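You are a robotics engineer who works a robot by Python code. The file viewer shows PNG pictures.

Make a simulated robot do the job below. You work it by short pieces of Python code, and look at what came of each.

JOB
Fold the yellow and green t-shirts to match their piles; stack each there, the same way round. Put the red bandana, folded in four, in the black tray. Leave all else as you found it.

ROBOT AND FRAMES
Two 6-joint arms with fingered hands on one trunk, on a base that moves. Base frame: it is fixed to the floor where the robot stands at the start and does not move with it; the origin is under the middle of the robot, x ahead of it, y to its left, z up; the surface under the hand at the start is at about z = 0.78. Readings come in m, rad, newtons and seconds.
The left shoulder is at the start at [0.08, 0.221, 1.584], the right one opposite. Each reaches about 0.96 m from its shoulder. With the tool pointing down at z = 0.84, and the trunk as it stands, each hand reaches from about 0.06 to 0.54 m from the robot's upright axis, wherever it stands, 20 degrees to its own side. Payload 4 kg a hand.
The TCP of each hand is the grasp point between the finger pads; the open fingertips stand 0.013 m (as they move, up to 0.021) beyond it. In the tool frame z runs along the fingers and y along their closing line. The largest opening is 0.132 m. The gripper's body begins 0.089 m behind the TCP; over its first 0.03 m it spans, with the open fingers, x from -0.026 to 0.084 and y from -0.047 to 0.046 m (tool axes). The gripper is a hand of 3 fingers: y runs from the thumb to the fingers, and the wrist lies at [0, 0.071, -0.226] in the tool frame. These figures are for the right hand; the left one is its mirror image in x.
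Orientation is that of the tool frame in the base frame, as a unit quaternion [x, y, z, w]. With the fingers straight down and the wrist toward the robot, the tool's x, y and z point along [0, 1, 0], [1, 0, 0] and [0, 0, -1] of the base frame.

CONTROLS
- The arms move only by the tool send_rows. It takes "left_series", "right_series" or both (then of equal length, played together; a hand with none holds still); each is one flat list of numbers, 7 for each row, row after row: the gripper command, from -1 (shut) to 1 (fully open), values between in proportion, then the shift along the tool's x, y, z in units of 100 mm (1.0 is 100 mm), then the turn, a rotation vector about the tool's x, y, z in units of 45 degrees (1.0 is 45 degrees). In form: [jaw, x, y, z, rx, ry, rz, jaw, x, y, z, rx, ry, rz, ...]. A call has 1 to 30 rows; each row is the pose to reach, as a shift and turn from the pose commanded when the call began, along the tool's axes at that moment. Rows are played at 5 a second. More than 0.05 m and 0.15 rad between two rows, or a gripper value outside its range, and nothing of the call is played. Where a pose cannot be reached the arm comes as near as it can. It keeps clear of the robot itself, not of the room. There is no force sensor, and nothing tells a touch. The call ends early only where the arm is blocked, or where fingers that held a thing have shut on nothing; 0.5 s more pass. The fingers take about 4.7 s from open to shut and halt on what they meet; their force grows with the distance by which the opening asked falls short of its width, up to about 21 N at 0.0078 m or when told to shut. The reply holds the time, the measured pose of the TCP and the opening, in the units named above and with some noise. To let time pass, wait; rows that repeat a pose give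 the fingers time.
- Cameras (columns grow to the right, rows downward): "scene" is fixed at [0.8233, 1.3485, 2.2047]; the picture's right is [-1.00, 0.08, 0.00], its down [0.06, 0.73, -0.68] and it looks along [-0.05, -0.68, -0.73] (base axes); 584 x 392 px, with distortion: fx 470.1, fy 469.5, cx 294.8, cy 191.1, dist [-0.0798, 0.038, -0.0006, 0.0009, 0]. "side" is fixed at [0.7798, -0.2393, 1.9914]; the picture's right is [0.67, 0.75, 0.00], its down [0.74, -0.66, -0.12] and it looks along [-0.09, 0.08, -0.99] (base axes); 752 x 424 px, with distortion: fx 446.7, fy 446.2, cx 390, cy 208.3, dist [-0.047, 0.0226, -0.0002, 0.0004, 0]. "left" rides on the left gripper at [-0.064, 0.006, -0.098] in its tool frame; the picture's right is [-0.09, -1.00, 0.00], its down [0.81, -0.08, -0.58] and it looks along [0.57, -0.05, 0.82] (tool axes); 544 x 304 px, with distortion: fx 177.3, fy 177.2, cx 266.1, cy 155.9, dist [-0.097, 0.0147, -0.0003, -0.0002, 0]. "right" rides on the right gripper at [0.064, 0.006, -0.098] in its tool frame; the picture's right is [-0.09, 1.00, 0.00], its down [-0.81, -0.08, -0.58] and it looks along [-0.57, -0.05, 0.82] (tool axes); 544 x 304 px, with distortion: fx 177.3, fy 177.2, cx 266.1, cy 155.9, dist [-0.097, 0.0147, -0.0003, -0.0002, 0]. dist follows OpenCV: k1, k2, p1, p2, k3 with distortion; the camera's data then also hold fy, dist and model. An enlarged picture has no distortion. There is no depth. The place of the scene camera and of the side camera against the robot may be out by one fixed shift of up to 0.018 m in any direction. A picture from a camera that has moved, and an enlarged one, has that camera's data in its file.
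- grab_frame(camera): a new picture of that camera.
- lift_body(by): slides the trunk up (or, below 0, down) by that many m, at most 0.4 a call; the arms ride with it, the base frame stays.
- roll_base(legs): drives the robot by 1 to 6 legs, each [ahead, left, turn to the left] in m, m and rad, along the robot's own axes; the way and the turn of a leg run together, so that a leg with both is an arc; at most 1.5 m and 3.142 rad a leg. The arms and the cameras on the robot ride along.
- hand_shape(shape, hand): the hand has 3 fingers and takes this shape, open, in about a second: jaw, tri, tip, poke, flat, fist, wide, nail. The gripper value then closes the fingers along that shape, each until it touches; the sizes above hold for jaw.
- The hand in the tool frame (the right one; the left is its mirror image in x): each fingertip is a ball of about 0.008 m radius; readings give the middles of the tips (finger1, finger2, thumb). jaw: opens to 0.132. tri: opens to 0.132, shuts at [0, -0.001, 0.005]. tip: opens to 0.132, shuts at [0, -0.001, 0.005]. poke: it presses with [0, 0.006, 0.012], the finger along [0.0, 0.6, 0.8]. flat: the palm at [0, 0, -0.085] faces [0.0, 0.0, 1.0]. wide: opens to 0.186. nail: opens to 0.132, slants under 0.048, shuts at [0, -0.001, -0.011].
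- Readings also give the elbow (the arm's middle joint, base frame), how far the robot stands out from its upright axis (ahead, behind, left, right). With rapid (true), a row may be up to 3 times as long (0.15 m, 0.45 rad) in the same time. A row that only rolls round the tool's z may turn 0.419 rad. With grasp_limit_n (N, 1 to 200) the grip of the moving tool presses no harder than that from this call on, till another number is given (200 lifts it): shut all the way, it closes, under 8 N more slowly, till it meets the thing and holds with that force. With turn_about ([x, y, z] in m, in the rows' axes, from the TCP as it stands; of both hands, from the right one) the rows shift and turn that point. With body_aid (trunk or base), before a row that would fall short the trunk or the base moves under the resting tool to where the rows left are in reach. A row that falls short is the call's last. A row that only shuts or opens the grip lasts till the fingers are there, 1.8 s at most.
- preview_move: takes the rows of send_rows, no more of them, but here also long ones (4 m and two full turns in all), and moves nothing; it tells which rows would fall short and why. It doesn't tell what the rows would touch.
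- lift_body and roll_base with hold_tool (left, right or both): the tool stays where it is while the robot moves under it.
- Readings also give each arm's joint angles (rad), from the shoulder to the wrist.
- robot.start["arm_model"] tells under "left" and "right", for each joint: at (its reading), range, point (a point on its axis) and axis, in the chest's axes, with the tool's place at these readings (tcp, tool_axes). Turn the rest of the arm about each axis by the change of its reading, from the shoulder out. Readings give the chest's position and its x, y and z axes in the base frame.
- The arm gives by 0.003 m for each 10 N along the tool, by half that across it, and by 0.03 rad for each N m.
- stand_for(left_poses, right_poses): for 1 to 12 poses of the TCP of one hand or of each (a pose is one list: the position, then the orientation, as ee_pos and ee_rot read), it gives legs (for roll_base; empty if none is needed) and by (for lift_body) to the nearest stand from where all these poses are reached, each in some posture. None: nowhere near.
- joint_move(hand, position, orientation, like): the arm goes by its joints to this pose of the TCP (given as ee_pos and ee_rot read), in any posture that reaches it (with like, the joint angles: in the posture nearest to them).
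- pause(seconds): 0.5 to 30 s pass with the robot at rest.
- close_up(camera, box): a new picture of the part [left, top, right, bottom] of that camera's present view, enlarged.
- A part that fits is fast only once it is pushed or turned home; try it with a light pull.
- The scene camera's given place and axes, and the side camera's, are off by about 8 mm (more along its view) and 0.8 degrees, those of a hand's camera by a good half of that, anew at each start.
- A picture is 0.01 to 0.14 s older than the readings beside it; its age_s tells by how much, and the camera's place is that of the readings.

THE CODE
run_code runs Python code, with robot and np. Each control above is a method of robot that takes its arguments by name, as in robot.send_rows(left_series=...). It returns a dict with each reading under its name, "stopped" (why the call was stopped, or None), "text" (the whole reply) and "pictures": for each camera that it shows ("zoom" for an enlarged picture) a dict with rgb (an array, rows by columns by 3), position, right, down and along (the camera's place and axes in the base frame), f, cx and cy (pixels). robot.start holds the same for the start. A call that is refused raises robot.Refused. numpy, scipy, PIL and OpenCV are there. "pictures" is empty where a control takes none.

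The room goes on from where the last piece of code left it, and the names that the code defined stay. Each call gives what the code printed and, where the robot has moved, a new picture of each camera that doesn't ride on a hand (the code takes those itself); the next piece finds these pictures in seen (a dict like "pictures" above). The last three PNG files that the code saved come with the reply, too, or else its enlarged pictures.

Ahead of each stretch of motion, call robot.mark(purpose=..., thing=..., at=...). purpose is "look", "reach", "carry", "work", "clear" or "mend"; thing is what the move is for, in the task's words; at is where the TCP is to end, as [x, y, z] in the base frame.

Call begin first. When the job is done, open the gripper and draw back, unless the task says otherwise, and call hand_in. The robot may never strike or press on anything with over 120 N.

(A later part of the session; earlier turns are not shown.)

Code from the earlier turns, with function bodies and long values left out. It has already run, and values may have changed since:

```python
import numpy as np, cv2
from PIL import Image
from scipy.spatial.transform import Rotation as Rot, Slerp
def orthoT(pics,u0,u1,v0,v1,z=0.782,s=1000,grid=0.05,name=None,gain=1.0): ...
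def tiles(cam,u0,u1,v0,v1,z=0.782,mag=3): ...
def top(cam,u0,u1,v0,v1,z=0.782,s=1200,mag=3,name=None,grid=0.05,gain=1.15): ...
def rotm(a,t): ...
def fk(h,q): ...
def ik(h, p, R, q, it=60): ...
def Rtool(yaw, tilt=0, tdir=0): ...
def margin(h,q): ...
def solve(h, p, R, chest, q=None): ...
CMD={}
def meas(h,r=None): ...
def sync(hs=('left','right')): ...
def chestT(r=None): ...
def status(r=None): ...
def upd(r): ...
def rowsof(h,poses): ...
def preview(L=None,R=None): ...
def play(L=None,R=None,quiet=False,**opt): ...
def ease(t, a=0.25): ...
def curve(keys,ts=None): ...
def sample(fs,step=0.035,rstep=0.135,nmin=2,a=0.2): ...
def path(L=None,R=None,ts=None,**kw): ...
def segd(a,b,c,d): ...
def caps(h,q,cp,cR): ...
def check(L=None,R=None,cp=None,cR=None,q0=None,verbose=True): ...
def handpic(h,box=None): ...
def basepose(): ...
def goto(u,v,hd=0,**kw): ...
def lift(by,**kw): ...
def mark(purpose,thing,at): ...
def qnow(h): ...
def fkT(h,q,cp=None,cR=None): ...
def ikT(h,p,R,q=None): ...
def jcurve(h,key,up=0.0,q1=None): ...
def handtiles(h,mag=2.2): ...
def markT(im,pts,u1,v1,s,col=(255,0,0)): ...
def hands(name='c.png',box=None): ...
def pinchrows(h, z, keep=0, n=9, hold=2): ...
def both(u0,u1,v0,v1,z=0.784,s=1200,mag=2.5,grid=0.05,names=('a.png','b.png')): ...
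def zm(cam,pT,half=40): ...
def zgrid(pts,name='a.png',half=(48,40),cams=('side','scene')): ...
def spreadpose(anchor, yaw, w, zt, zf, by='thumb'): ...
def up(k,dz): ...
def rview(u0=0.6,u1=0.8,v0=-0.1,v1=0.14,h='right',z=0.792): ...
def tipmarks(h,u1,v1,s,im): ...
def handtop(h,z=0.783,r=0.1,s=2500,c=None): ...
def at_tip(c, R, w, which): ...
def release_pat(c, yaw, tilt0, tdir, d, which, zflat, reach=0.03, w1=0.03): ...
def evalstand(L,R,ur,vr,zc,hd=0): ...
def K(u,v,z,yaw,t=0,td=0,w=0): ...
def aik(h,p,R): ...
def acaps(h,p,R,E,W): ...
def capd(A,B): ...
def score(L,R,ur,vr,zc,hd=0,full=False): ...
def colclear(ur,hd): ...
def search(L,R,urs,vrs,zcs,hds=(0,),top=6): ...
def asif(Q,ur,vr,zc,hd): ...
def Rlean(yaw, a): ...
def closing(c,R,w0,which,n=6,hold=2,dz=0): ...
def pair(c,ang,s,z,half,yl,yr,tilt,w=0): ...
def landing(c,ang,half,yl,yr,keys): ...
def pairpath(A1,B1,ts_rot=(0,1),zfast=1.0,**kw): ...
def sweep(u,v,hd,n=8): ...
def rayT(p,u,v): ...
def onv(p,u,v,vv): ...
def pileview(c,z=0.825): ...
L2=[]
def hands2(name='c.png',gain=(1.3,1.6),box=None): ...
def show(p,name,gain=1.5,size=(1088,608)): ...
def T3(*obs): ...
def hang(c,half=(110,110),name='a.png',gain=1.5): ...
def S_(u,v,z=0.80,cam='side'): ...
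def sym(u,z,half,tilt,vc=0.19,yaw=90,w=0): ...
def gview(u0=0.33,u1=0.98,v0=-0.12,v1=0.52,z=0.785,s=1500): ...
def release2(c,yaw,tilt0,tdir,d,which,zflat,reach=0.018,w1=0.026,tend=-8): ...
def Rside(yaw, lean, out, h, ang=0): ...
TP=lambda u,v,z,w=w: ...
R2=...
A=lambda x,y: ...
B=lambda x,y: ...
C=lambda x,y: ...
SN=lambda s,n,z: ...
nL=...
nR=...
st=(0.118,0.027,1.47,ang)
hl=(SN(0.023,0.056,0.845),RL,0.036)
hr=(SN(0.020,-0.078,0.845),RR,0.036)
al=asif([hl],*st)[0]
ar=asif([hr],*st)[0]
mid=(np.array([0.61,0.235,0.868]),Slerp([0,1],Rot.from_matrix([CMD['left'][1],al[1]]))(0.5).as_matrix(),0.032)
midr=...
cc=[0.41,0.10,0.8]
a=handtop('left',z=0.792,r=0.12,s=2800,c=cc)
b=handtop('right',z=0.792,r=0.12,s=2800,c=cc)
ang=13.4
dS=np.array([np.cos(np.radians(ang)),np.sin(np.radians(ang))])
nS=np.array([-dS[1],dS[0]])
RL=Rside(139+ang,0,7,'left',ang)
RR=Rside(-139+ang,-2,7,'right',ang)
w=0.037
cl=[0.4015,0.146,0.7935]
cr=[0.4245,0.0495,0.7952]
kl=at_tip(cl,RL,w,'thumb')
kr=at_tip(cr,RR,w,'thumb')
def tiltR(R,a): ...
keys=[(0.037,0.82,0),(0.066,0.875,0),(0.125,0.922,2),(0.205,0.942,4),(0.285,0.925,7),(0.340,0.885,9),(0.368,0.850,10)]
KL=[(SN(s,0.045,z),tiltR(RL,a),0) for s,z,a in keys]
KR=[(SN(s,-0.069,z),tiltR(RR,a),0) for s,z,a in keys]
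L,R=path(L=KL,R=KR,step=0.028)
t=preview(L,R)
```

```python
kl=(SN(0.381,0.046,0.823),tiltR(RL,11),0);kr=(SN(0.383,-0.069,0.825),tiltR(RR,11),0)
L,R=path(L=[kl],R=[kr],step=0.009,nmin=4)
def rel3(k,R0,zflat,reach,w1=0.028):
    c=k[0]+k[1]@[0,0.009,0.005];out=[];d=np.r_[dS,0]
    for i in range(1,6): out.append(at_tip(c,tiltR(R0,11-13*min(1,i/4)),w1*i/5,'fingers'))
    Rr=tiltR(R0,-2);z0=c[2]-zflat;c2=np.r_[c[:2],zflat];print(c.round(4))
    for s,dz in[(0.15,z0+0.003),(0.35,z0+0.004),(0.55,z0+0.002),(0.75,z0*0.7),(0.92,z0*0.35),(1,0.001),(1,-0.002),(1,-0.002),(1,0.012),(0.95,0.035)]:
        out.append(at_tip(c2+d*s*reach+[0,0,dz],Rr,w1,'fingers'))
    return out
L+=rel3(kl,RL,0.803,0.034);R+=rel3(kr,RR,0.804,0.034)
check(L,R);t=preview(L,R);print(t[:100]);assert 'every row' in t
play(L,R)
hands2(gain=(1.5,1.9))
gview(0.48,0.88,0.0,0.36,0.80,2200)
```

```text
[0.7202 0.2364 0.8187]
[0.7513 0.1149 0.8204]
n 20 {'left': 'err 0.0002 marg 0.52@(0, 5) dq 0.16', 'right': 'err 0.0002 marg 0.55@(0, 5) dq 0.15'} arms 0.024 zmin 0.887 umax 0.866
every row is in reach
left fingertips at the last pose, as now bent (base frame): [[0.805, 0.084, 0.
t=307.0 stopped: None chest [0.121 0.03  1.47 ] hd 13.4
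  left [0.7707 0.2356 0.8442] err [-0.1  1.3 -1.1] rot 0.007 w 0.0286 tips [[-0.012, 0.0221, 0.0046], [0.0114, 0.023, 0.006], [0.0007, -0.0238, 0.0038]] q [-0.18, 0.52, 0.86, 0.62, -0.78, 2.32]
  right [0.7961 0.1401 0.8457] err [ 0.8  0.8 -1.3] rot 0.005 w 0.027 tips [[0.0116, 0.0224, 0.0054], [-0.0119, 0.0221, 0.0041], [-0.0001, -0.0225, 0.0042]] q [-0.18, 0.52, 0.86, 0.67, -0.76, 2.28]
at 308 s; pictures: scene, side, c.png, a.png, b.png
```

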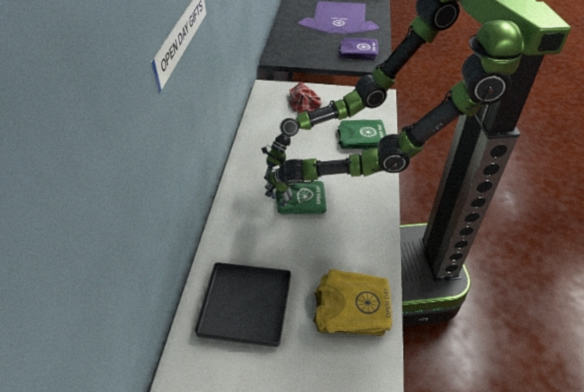

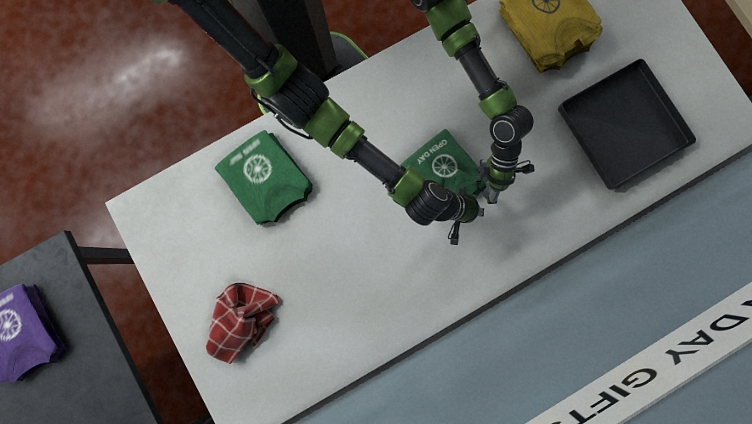

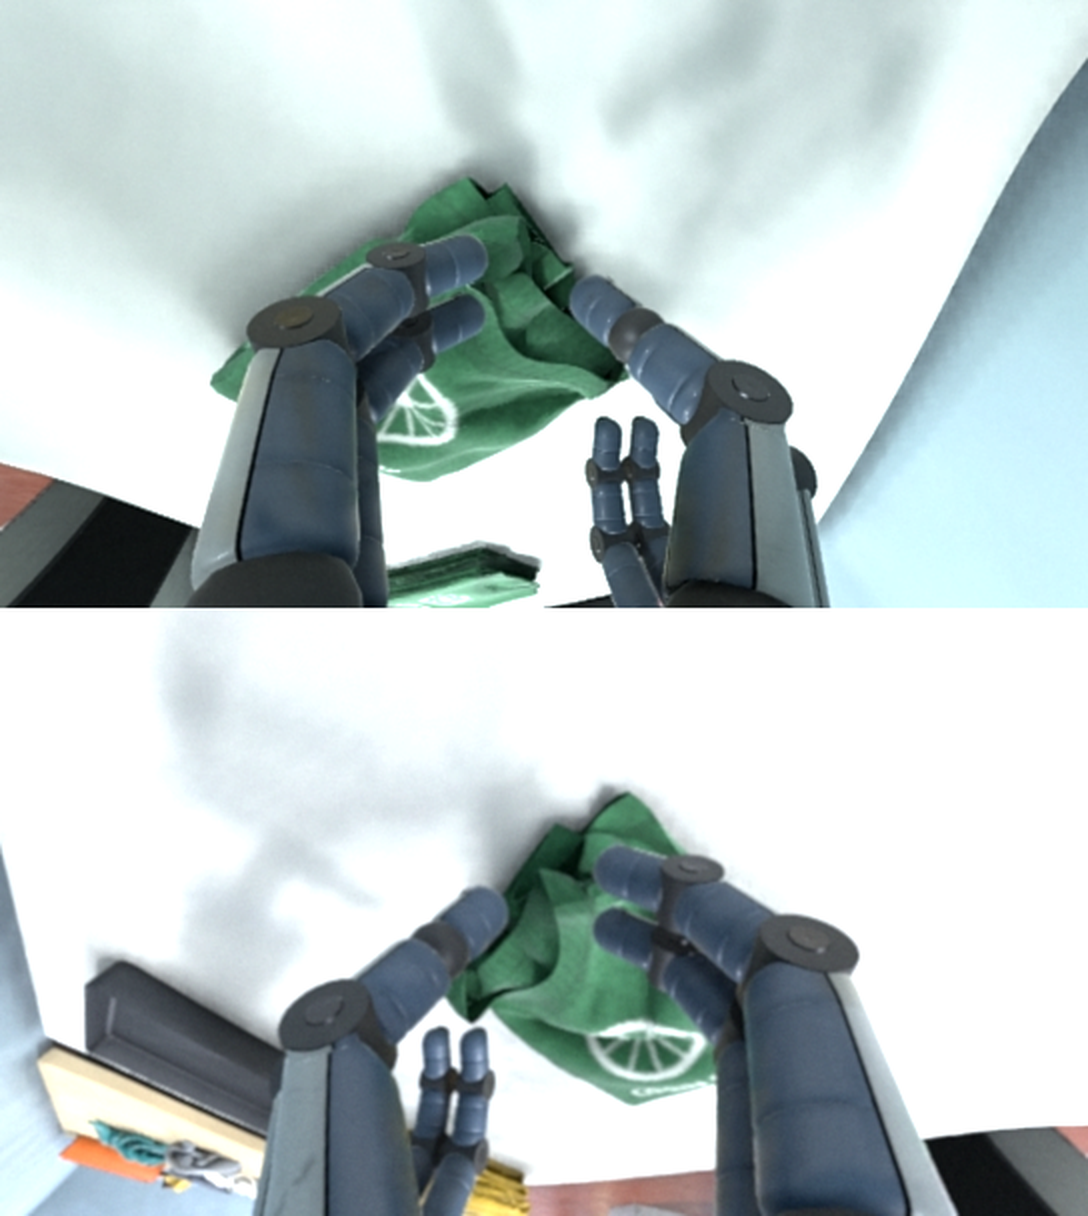

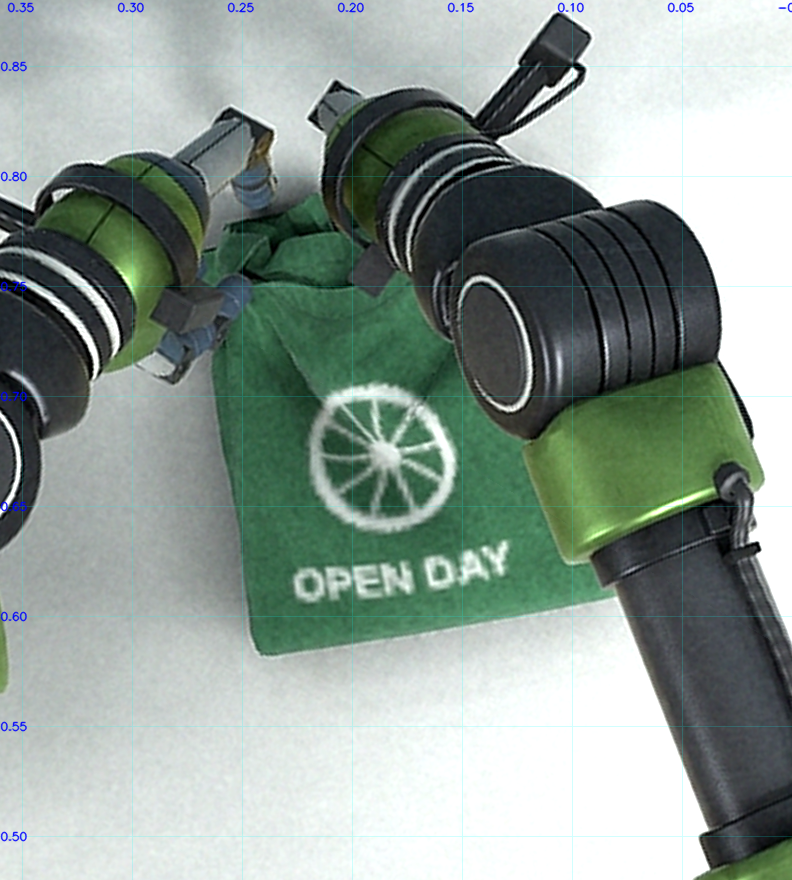

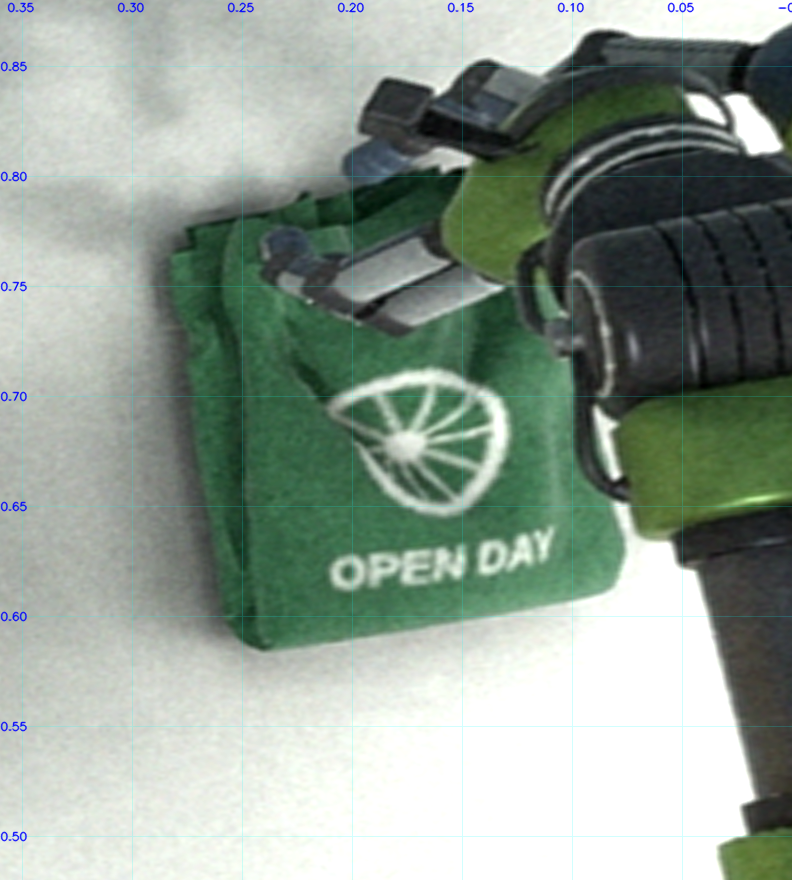

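```python
CMD['left'][2]=0.028;CMD['right'][2]=0.028
ang=9.8;dS=np.array([np.cos(np.radians(ang)),np.sin(np.radians(ang))]);nS=np.array([-dS[1],dS[0]]);O=np.array([0.596,0.154])
w=0.044
RL=Rside(158+ang,-7,5,'left',ang);RR=Rside(-158+ang,-7,5,'right',ang)
kl=at_tip(SN(0.040,0.047,0.799),RL,w,'thumb');kr=at_tip(SN(0.040,-0.047,0.799),RR,w,'thumb')
for k in(kl,kr): print(k[0].round(4),[(k[0]+k[1]@[x,w/2+0.008,0.005]).round(4) for x in(-0.012,0.012)])
for x in score([kl,up(kl,0.06),up(kl,0.15),up(kl,0.27)],[kr,up(kr,0.06),up(kr,0.15),up(kr,0.27)],*chestT()[0],13.3,True): print(x)
# landing poses at the pile
pa=8.5;dP=np.array([np.cos(np.radians(pa)),np.sin(np.radians(pa))]);nP=np.array([-dP[1],dP[0]]);CP=np.array([0.46,-0.259])
PN=lambda s,n,z: np.r_[CP+s*dP+n*nP,z]
for yw in(158,150,145):
    ks=[(0.10,1.02),(0.02,0.94),(-0.06,0.865),(-0.08,0.835)]
    A=[(PN(s,0.053,z),Rside(yw+pa,-5,5,'left',pa),0) for s,z in ks];B=[(PN(s,-0.053,z),Rside(-yw+pa,-5,5,'right',pa),0) for s,z in ks]
    print(yw);search(A,B,np.arange(-0.08,0.12,0.02),[-0.34,-0.32,-0.30,-0.28],[1.47,1.52,1.57],[8.5],top=3)
```

```text
[0.5974 0.2136 0.7979] [array([0.5716, 0.2306, 0.7873]), array([0.5665, 0.2073, 0.7893])]
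[0.6173 0.0984 0.7979] [array([0.5861, 0.0939, 0.7893]), array([0.5987, 0.0736, 0.7873])]
[(0.19, [-0.26, -0.04, 1.47, 0.33, -0.62, 2.81]), (-0.11, [-0.35, -0.06, 1.48, 0.06, -0.58, -3.11]), 0.049]
[(0.11, [-0.26, -0.07, 1.68, 0.27, -0.79, 2.89]), (-0.1, [-0.35, -0.08, 1.69, 0.05, -0.75, -3.1]), 0.049]
[(0.03, [-0.26, -0.06, 1.93, 0.22, -1.04, 2.97]), (-0.08, [-0.35, -0.07, 1.94, 0.04, -1.02, -3.08]), 0.049]
[(-0.05, [-0.26, 0.06, 2.17, 0.19, -1.4, 3.05]), (-0.07, [-0.35, 0.05, 2.18, 0.03, -1.38, -3.07]), 0.049]
158
[-0.037, -0.037, 0.034, -0.08, -0.34, 1.57, 8.5]
[-0.054, -0.054, 0.034, 0.08, -0.28, 1.52, 8.5]
[-0.055, -0.055, 0.034, 0.08, -0.28, 1.57, 8.5]
150
[0.161, 0.236, 0.037, -0.08, -0.34, 1.57, 8.5]
[0.161, 0.222, 0.037, -0.06, -0.34, 1.57, 8.5]
[0.161, 0.197, 0.037, -0.04, -0.34, 1.57, 8.5]
145
[0.169, 0.357, 0.039, -0.08, -0.34, 1.57, 8.5]
[0.169, 0.316, 0.039, -0.06, -0.34, 1.57, 8.5]
[0.169, 0.314, 0.039, -0.08, -0.32, 1.57, 8.5]
at 308 s; pictures: none, as the robot has not moved
```

```python
RL=Rside(152+ang,-7,5,'left',ang);RR=Rside(-147+ang,-7,5,'right',ang)
kl=at_tip(SN(0.040,0.044,0.799),RL,w,'thumb');kr=at_tip(SN(0.040,-0.044,0.799),RR,w,'thumb')
for k in(kl,kr): print(k[0].round(4),[(k[0]+k[1]@[x,w/2+0.008,0.005]).round(4) for x in(-0.012,0.012)])
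for x in score([kl,up(kl,0.06),up(kl,0.15),up(kl,0.27)],[kr,up(kr,0.06),up(kr,0.15),up(kr,0.27)],*chestT()[0],13.3,True): print(x)
def midk(h,k,dz,f=0.5): return (CMD[h][0]*(1-f)+k[0]*f+[0,0,dz],Slerp([0,1],Rot.from_matrix([CMD[h][1],k[1]]))(f).as_matrix(),CMD[h][2]*(1-f)+k[2]*f)
hl,hr=up(kl,0.048),up(kr,0.048)
L,R=path(L=[midk('left',hl,0.018),hl],R=[midk('right',hr,0.018),hr],step=0.035)
check(L,R);t=preview(L,R);assert 'every row' in t
mark('reach','folded green t-shirt, fold corners',kl[0])
play(L,R)
cc=[0.63,0.16,0.8]
a=handtop('left',z=0.80,r=0.13,s=2600,c=cc);b=handtop('right',z=0.80,r=0.13,s=2600,c=cc)
Image.fromarray(np.hstack([np.clip(a*1.3,0,255),np.clip(b*1.3,0,255)]).astype(np.uint8)).save('c.png')
gview(0.52,0.86,0.02,0.34,0.805,2400)
```

```text
[0.5988 0.2137 0.7976] [array([0.5749, 0.2334, 0.7869]), array([0.5674, 0.2107, 0.7887])]
[0.6204 0.0967 0.7974] [array([0.5907, 0.0864, 0.7883]), array([0.607 , 0.0689, 0.7866])]
[(0.4, [-0.24, -0.03, 1.46, 0.48, -0.66, 2.6]), (0.28, [-0.29, -0.05, 1.47, 0.39, -0.61, 2.73]), 0.055]
[(0.29, [-0.24, -0.06, 1.66, 0.4, -0.82, 2.71]), (0.18, [-0.29, -0.07, 1.67, 0.31, -0.78, 2.82]), 0.055]
[(0.18, [-0.24, -0.05, 1.91, 0.33, -1.07, 2.83]), (0.09, [-0.29, -0.06, 1.92, 0.26, -1.03, 2.91]), 0.055]
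[(0.06, [-0.24, 0.07, 2.15, 0.29, -1.41, 2.94]), (-0.0, [-0.29, 0.06, 2.17, 0.22, -1.38, 3.01]), 0.055]
n 7 {'left': 'err 0.0001 marg 0.31@(6, 5) dq 0.21', 'right': 'err 0.0001 marg 0.19@(6, 5) dq 0.21'} arms 0.026 zmin 0.923 umax 0.852
t=309.8 stopped: None chest [0.12  0.029 1.47 ] hd 13.3
  left [0.5992 0.2145 0.8459] err [0.4 0.8 0.3] rot 0.004 w 0.0439 tips [[-0.0116, 0.0293, 0.0052], [0.0121, 0.0284, 0.0047], [0.0004, -0.0311, 0.0044]] q [-0.23, -0.06, 1.64, 0.41, -0.8, 2.69]
  right [0.622  0.0976 0.8451] err [ 1.7  0.9 -0.3] rot 0.006 w 0.0422 tips [[0.0128, 0.0303, 0.0052], [-0.0125, 0.0291, 0.0047], [0.0001, -0.031, 0.0055]] q [-0.3, -0.06, 1.64, 0.32, -0.75, 2.82]
at 310 s; pictures: scene, side, c.png, a.png, b.png
```

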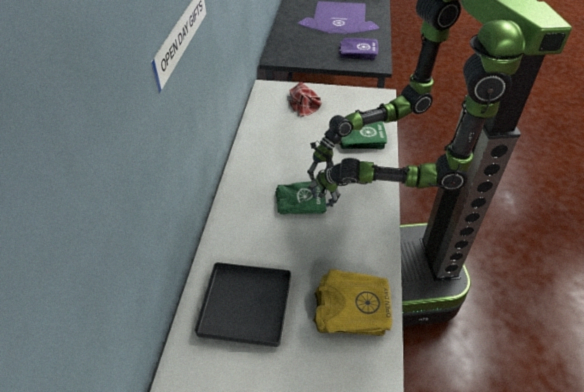

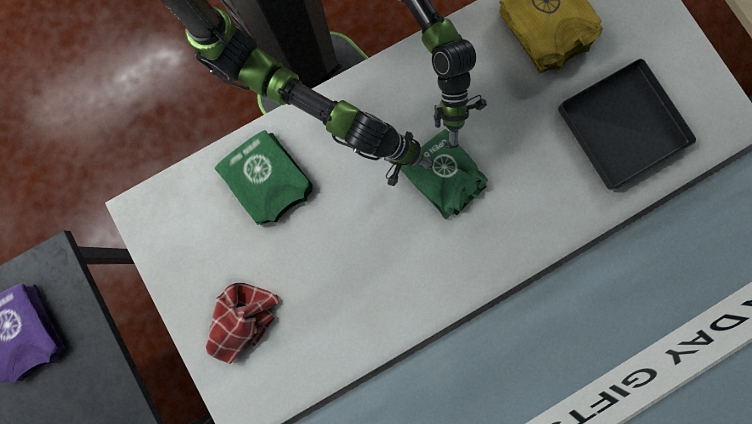

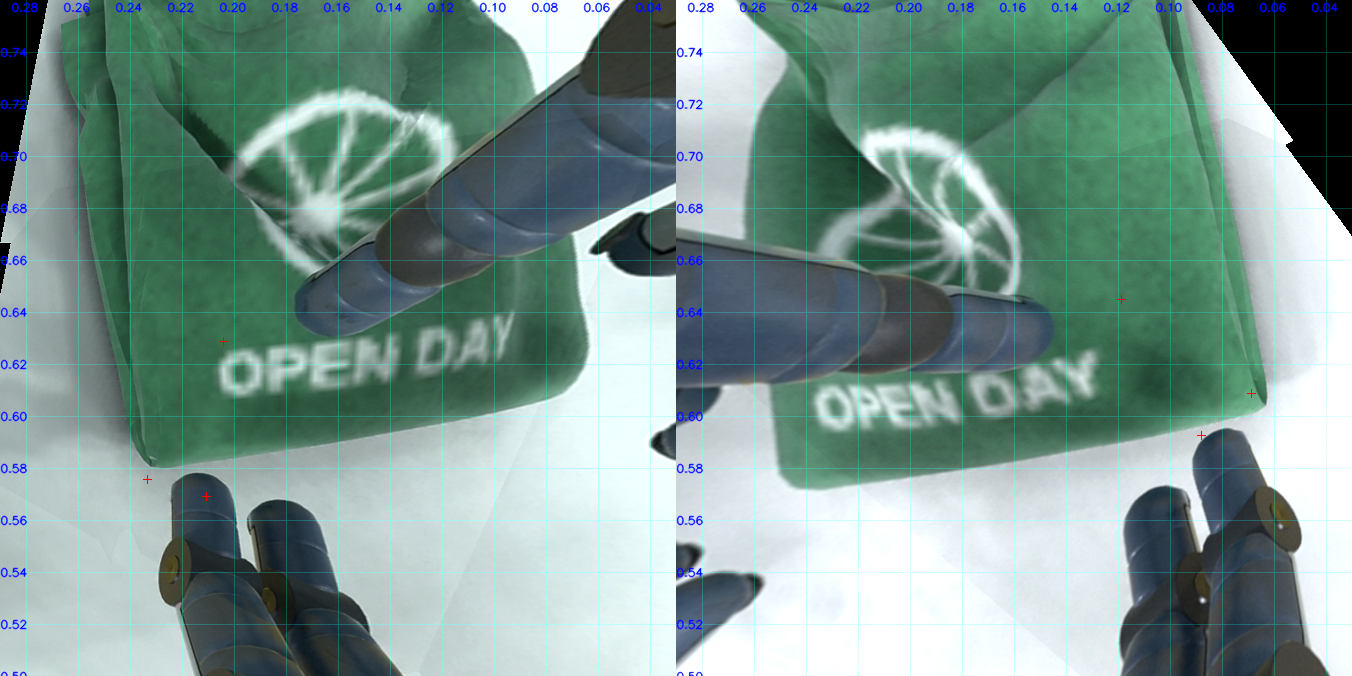

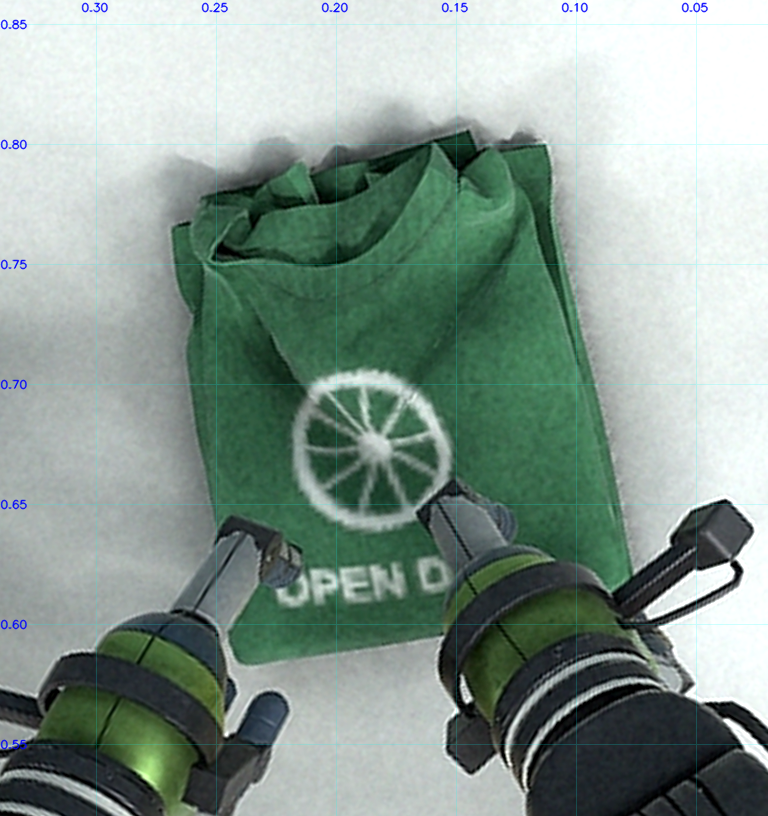

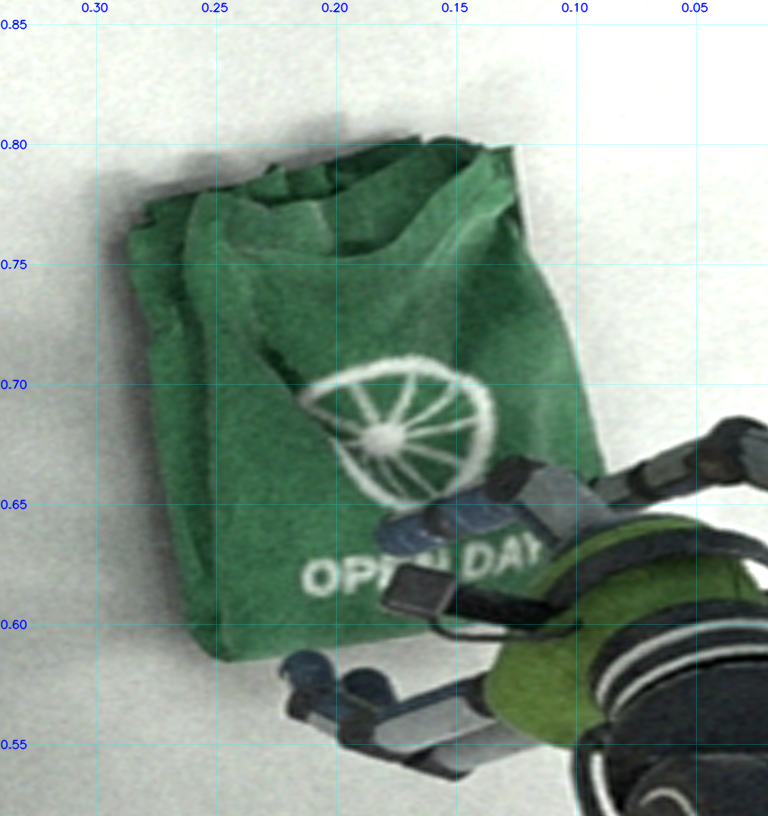

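```python
ang=7.8;dS=np.array([np.cos(np.radians(ang)),np.sin(np.radians(ang))]);nS=np.array([-dS[1],dS[0]]);O=np.array([0.5925,0.148])
w=0.046
RL=Rside(155+ang,-6,5,'left',ang);RR=Rside(-153+ang,-6,5,'right',ang)
cl=SN(0.0385,0.047,0.7985);cr=SN(0.037,-0.047,0.7985)
kl=at_tip(cl,RL,w,'thumb');kr=at_tip(cr,RR,w,'thumb')
for k in(kl,kr):
    F=[(k[0]+k[1]@[x,w/2+0.008,0.005]) for x in(-0.012,0.012)];print(k[0].round(4),[(round((f[:2]-O)@dS,4),round((f[:2]-O)@nS,4),round(f[2],4)) for f in F])
L,R=path(L=[up(kl,0.024),kl],R=[up(kr,0.024),kr],step=0.014,nmin=5);L+=[kl];R+=[kr]
check(L,R);t=preview(L,R);assert 'every row' in t
L2=closing(cl,RL,w,'thumb',n=9,hold=2,dz=-0.002);R2=closing(cr,RR,w,'thumb',n=9,hold=2,dz=-0.002)
check(L+L2,R+R2)
play(L,R)
play(L2,R2)
print(CMD['left'][0],CMD['right'][0])
hands2(gain=(1.5,1.9))
gview(0.52,0.86,0.02,0.34,0.805,2400)
```

```text
[0.594  0.2091 0.7976] [(np.float64(-0.0126), np.float64(0.0833), np.float64(0.7874)), (np.float64(-0.0228), np.float64(0.0616), np.float64(0.7893))]
[0.6095 0.0884 0.7975] [(np.float64(-0.0237), np.float64(-0.0637), np.float64(0.7891)), (np.float64(-0.0128), np.float64(-0.085), np.float64(0.7872))]
n 8 {'left': 'err 0.0002 marg 0.29@(2, 5) dq 0.03', 'right': 'err 0.0153 marg 0.00@(3, 5) dq 0.06'} arms 0.048 zmin 0.876 umax 0.671
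Traceback (most recent call last):
  File "code113", line 9, in <module>
    check(L,R);t=preview(L,R);assert 'every row' in t
                                     ^^^^^^^^^^^^^^^^
AssertionError
at 310 s; pictures: scene, side
```

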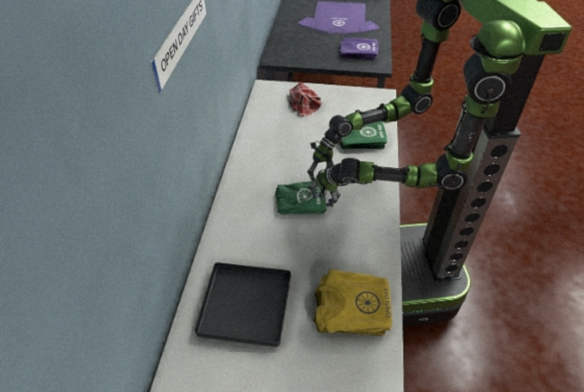

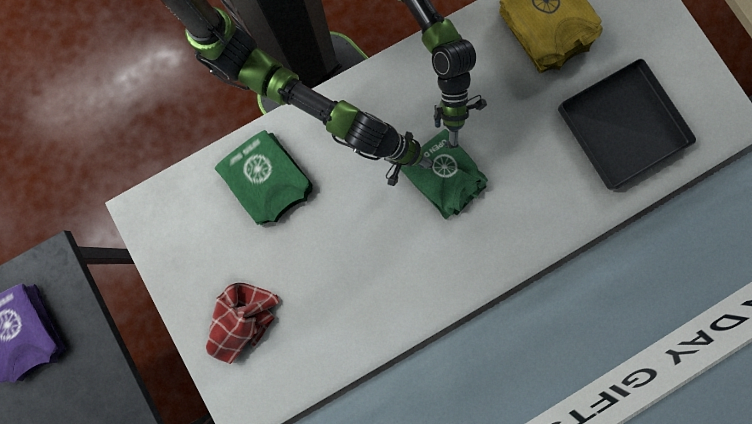

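```python
wl=0.047;wr=0.050
RL=Rside(153+ang,-6,5,'left',ang);RR=Rside(-146+ang,-5,5,'right',ang)
cl=SN(0.0385,0.047,0.7985);cr=SN(0.037,-0.046,0.7985)
kl=at_tip(cl,RL,wl,'thumb');kr=at_tip(cr,RR,wr,'thumb')
for k in(kl,kr):
    F=[(k[0]+k[1]@[x,k[2]/2+0.008,0.005]) for x in(-0.012,0.012)];print(k[0].round(4),[np.round([(f[:2]-O)@dS,(f[:2]-O)@nS,f[2]],4) for f in F])
L,R=path(L=[up(kl,0.024),kl],R=[up(kr,0.024),kr],step=0.014,nmin=5);L+=[kl];R+=[kr]
L2=closing(cl,RL,wl,'thumb',n=10,hold=2,dz=-0.002);R2=closing(cr,RR,wr,'thumb',n=10,hold=2,dz=-0.002)
check(L+L2,R+R2);t=preview(L+L2,R+R2);assert 'every row' in t
play(L,R)
play(L2,R2)
print(CMD['left'][0],CMD['right'][0])
hands2(gain=(1.5,1.9))
gview(0.52,0.86,0.02,0.34,0.805,2400)
```

```text
[0.5939 0.2103 0.7975] [array([-0.0122,  0.0854,  0.7871]), array([-0.0231,  0.0641,  0.7889])]
[0.6103 0.085  0.7975] [array([-0.0245, -0.0723,  0.789 ]), array([-0.0111, -0.0921,  0.7872])]
n 19 {'left': 'err 0.0002 marg 0.32@(0, 5) dq 0.04', 'right': 'err 0.0002 marg 0.19@(0, 5) dq 0.04'} arms 0.030 zmin 0.876 umax 0.683
t=311.5 stopped: None chest [0.117 0.029 1.47 ] hd 13.3
  left [0.5935 0.2117 0.7991] err [-0.4  1.4  1.6] rot 0.006 w 0.0473 tips [[-0.0114, 0.0314, 0.005], [0.0127, 0.0316, 0.005], [-0.0008, -0.0322, 0.0046]] q [-0.24, -0.04, 1.48, 0.47, -0.69, 2.6]
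  right [0.6111 0.0861 0.7996] err [0.9 1.1 2.1] rot 0.003 w 0.0495 tips [[0.0118, 0.0334, 0.005], [-0.0124, 0.0333, 0.0047], [0.0002, -0.0335, 0.0037]] q [-0.3, -0.07, 1.51, 0.33, -0.65, 2.79]
t=314.1 stopped: None chest [0.119 0.029 1.47 ] hd 13.3
  left [0.6146 0.2047 0.7992] err [-0.4  1.4  0.5] rot 0.005 w 0.0146 tips [[-0.0126, 0.0119, 0.0043], [0.0116, 0.0114, 0.0031], [0.0004, -0.0092, 0.0006]] q [-0.25, 0.02, 1.42, 0.46, -0.68, 2.62]
  right [0.6288 0.1019 0.7986] err [ 0.6  1.1 -0.2] rot 0.003 w 0.0116 tips [[0.0117, 0.0092, 0.0036], [-0.012, 0.0097, 0.004], [0.0006, -0.0085, 0.0013]] q [-0.31, -0.0, 1.44, 0.32, -0.64, 2.81]
[0.61495906 0.20322766 0.79868869] [0.62814142 0.10071241 0.79877129]
at 314 s; pictures: scene, side, c.png, a.png, b.png
```

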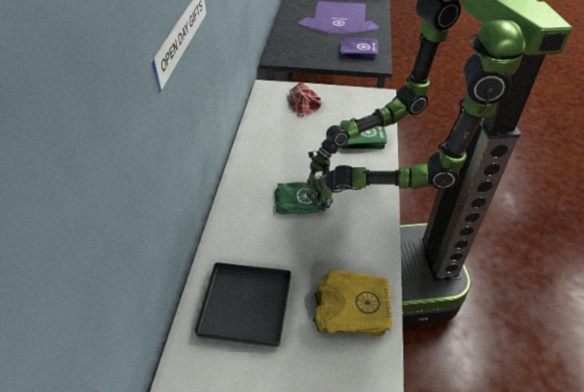

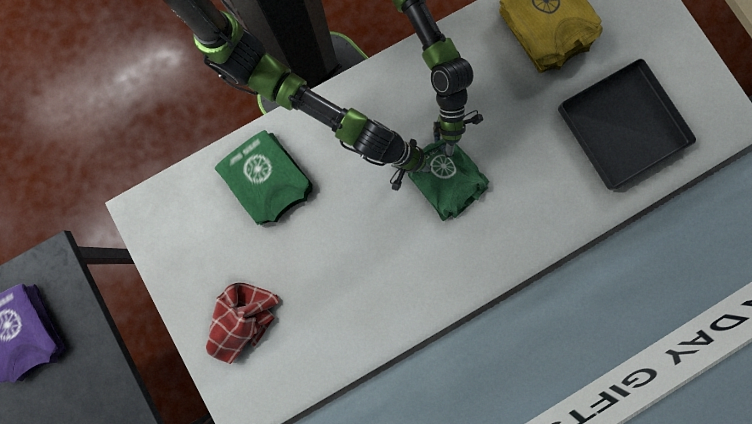

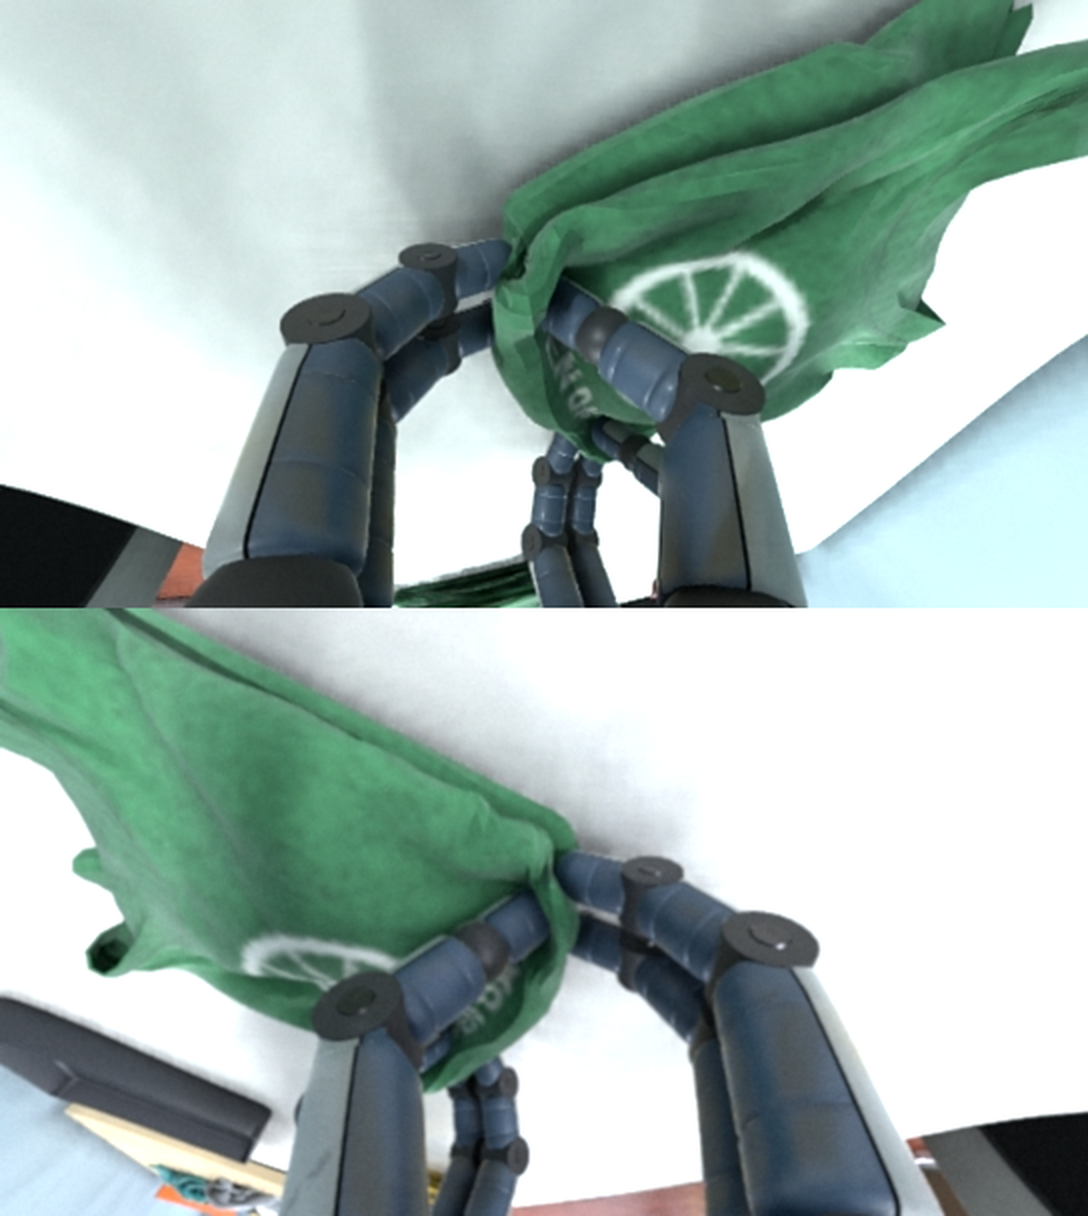

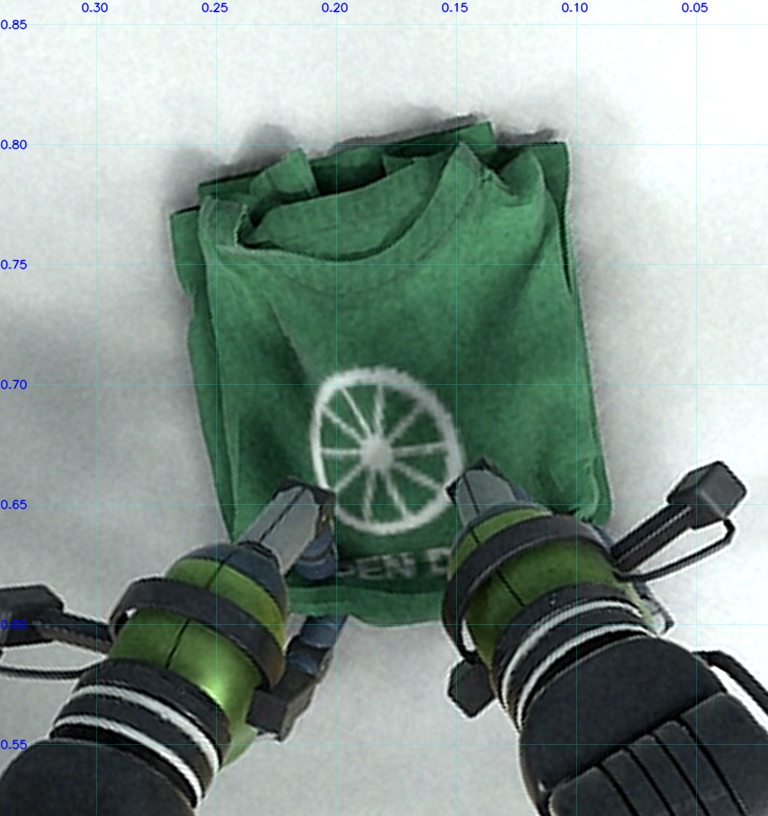

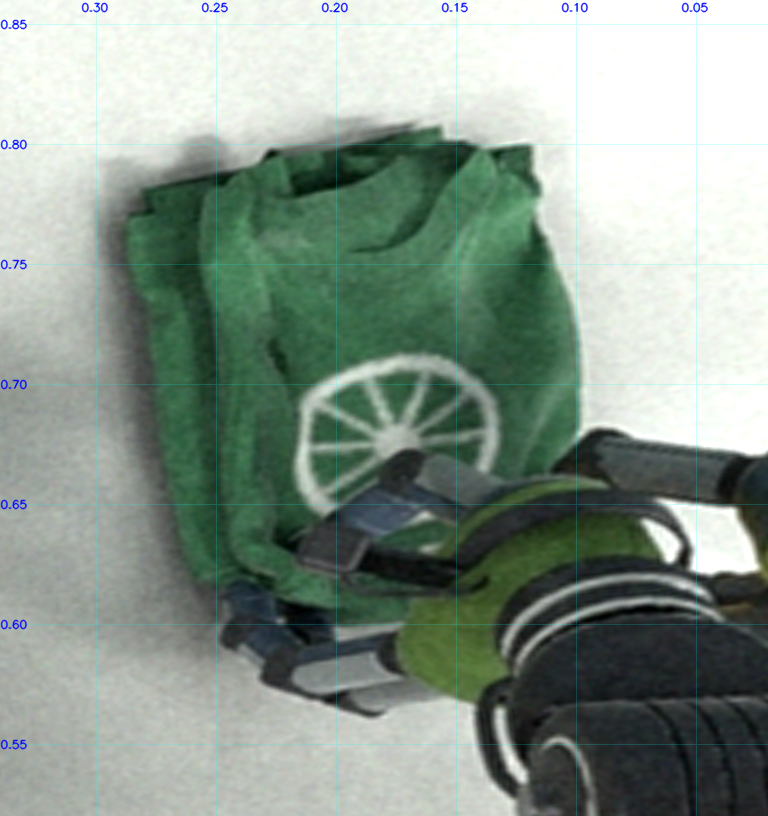

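```python
u0,v0,h0=basepose();hd=np.degrees(h0)
def loc(x,y,z): return np.array([u0+x*np.cos(h0)-y*np.sin(h0),v0+x*np.sin(h0)+y*np.cos(h0),z])
eL=(loc(0.595,0.055,0.955),Rside(151+hd,-2,6,'left',hd),0);eR=(loc(0.595,-0.055,0.955),Rside(-146+hd,-2,6,'right',hd),0)
def lk(h,e,f,z):
    k=midk(h,e,0,f);p=k[0].copy();p[2]=z;return (p,k[1],0)
L,R=path(L=[lk('left',eL,0.04,0.825),lk('left',eL,0.35,0.89),eL],R=[lk('right',eR,0.04,0.825),lk('right',eR,0.35,0.89),eR],step=0.022)
check(L,R);t=preview(L,R);assert 'every row' in t
mark('carry','folded green t-shirt to its pile',PN(-0.08,0.055,0.835))
play(L,R)
lift(0.10);CMD['left'][2]=0;CMD['right'][2]=0
c=(CMD['left'][0]+CMD['right'][0])/2-[0,0,0.1]
hang(c,half=(70,70),name='a.png',gain=1.7)
show(zm('side',c,90),'b.png',gain=1.7)
hands2(gain=(1.5,1.9))
```

```text
n 11 {'left': 'err 0.0000 marg 0.12@(10, 5) dq 0.06', 'right': 'err 0.0000 marg 0.18@(3, 5) dq 0.06'} arms 0.030 zmin 0.882 umax 0.772
t=317.1 stopped: None chest [0.12 0.03 1.47] hd 13.3
  left [0.681  0.2187 0.9551] err [-0.2  0.8  0.1] rot 0.005 w 0.0138 tips [[-0.0126, 0.0119, 0.0043], [0.0117, 0.0108, 0.0045], [0.0004, -0.0092, 0.0006]] q [-0.23, 0.21, 1.66, 0.29, -1.13, 2.88]
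  right [0.7076 0.1115 0.9543] err [ 1.1  0.7 -0.7] rot 0.007 w 0.0112 tips [[0.012, 0.0098, 0.0042], [-0.012, 0.0097, 0.004], [-0.0004, -0.0077, 0.001]] q [-0.22, 0.22, 1.64, 0.35, -1.14, 2.78]
t=319.0 stopped: None chest [0.121 0.03  1.57 ] hd 13.3
  left [0.6815 0.2194 1.0541] err [0. 0. 0.] rot 0.000 w 0.0138 tips [[-0.0126, 0.0119, 0.0043], [0.0117, 0.0108, 0.0045], [0.0004, -0.0092, 0.0006]] q [-0.23, 0.21, 1.66, 0.3, -1.12, 2.88]
  right [0.7074 0.1122 1.0531] err [0. 0. 0.] rot 0.000 w 0.0112 tips [[0.012, 0.0098, 0.0042], [-0.012, 0.0097, 0.004], [-0.0004, -0.0077, 0.001]] q [-0.22, 0.22, 1.64, 0.35, -1.14, 2.78]
at 320 s; pictures: scene, side, a.png, b.png, c.png
```

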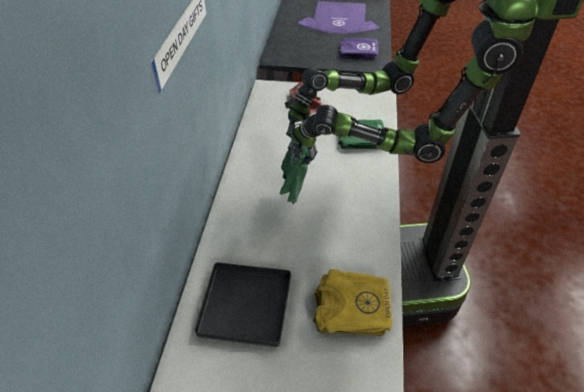

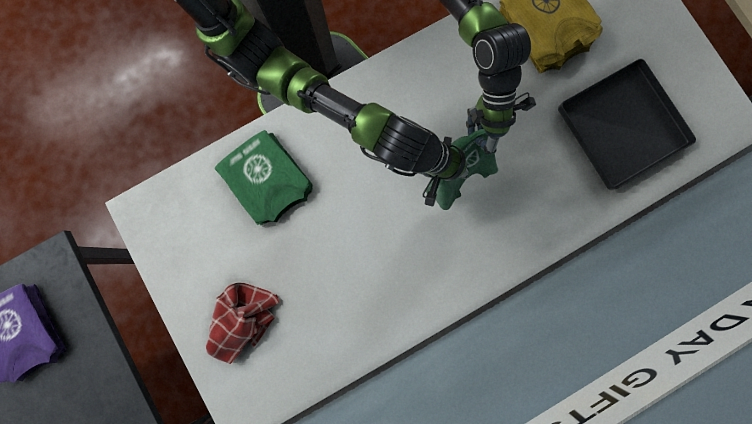

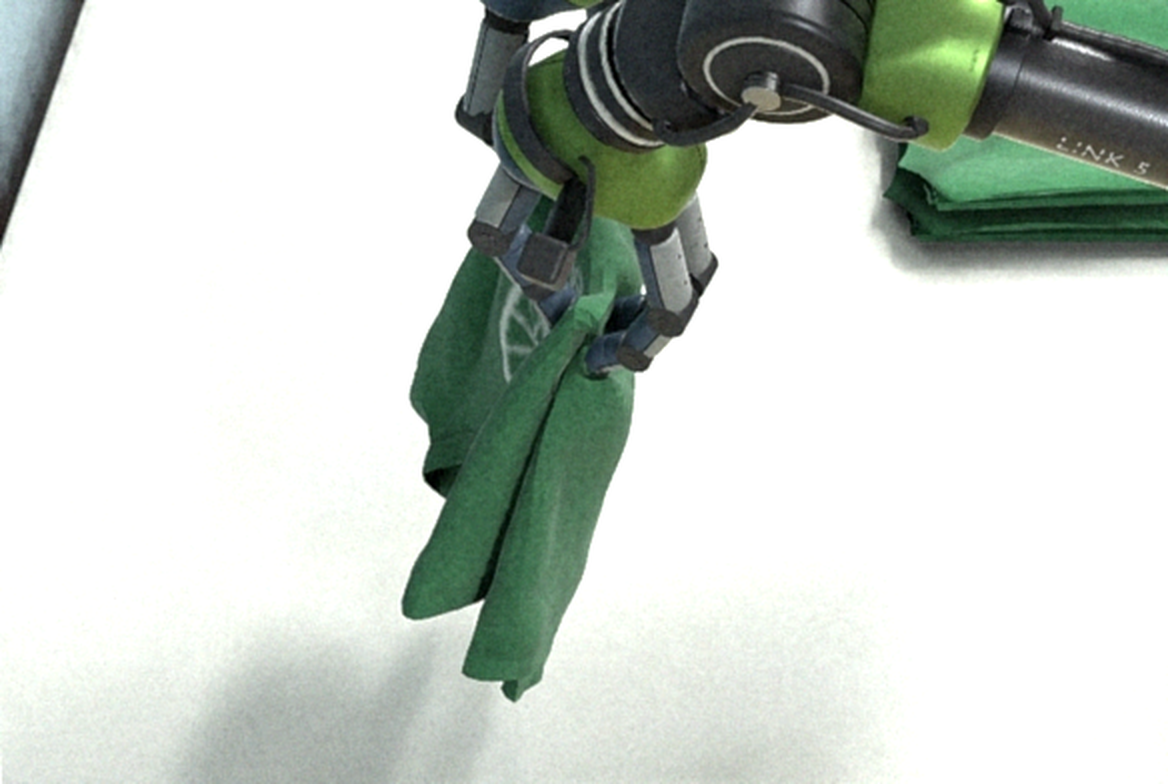

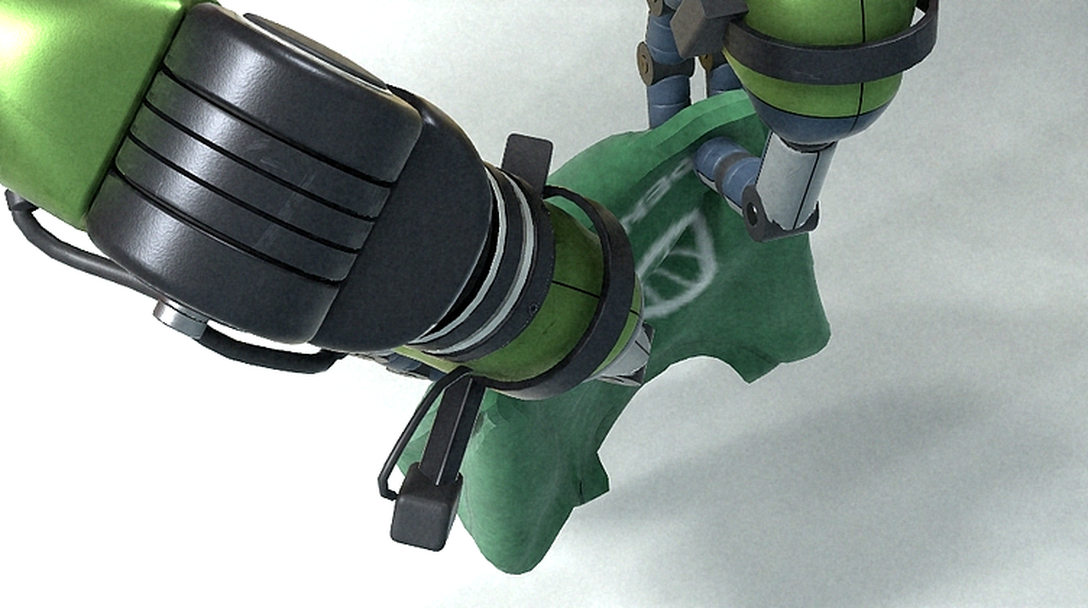

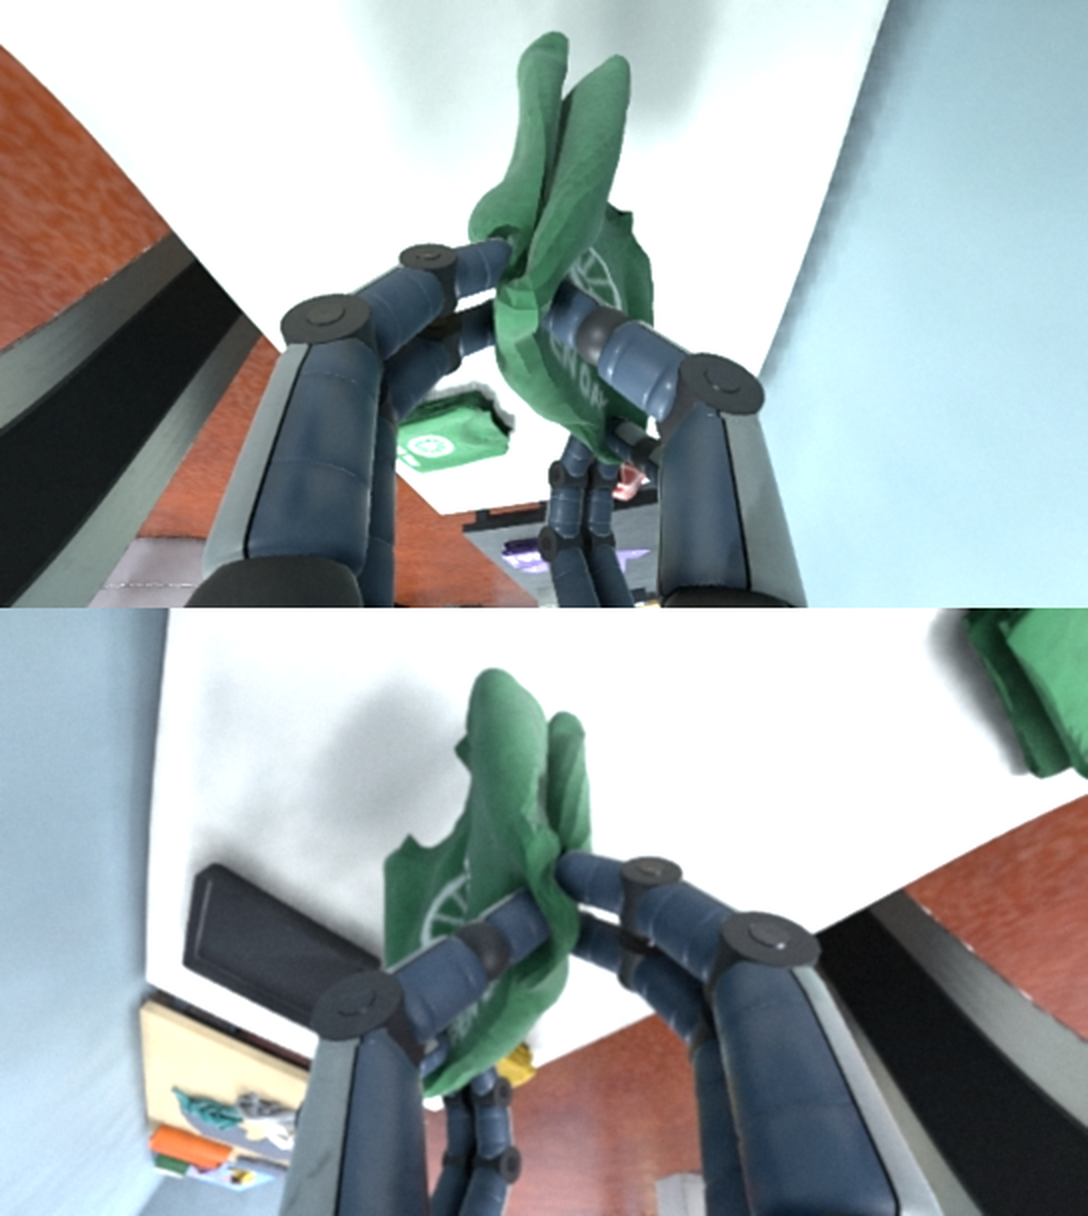

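```python
b0=CP-0.495*dP;print(b0)
goto(b0[0],b0[1],pa);CMD['left'][2]=0;CMD['right'][2]=0
c=(CMD['left'][0]+CMD['right'][0])/2-[0,0,0.12]
z1=hang(c,half=(60,60),name='a.png',gain=1.7)
z2=zm('side',c,90);show(z2,'b.png',gain=1.7)
ha,hb=hands2(gain=(1.5,1.9))
```

```text
[-0.02956285 -0.33216566]
base [-0.0273 -0.328   0.1384]
t=322.2 stopped: None chest [-0.022 -0.323  1.57 ] hd 7.9
  left [ 0.5547 -0.188   1.054 ] err [0. 0. 0.] rot 0.000 w 0.0138 tips [[-0.0126, 0.0119, 0.0043], [0.0117, 0.0108, 0.0045], [0.0004, -0.0092, 0.0006]] q [-0.23, 0.21, 1.65, 0.29, -1.13, 2.88]
  right [ 0.5708 -0.297   1.0535] err [0. 0. 0.] rot 0.000 w 0.0112 tips [[0.012, 0.0098, 0.0042], [-0.012, 0.0097, 0.004], [-0.0004, -0.0077, 0.001]] q [-0.22, 0.22, 1.64, 0.35, -1.14, 2.78]
at 323 s; pictures: scene, side, a.png, b.png, c.png
```

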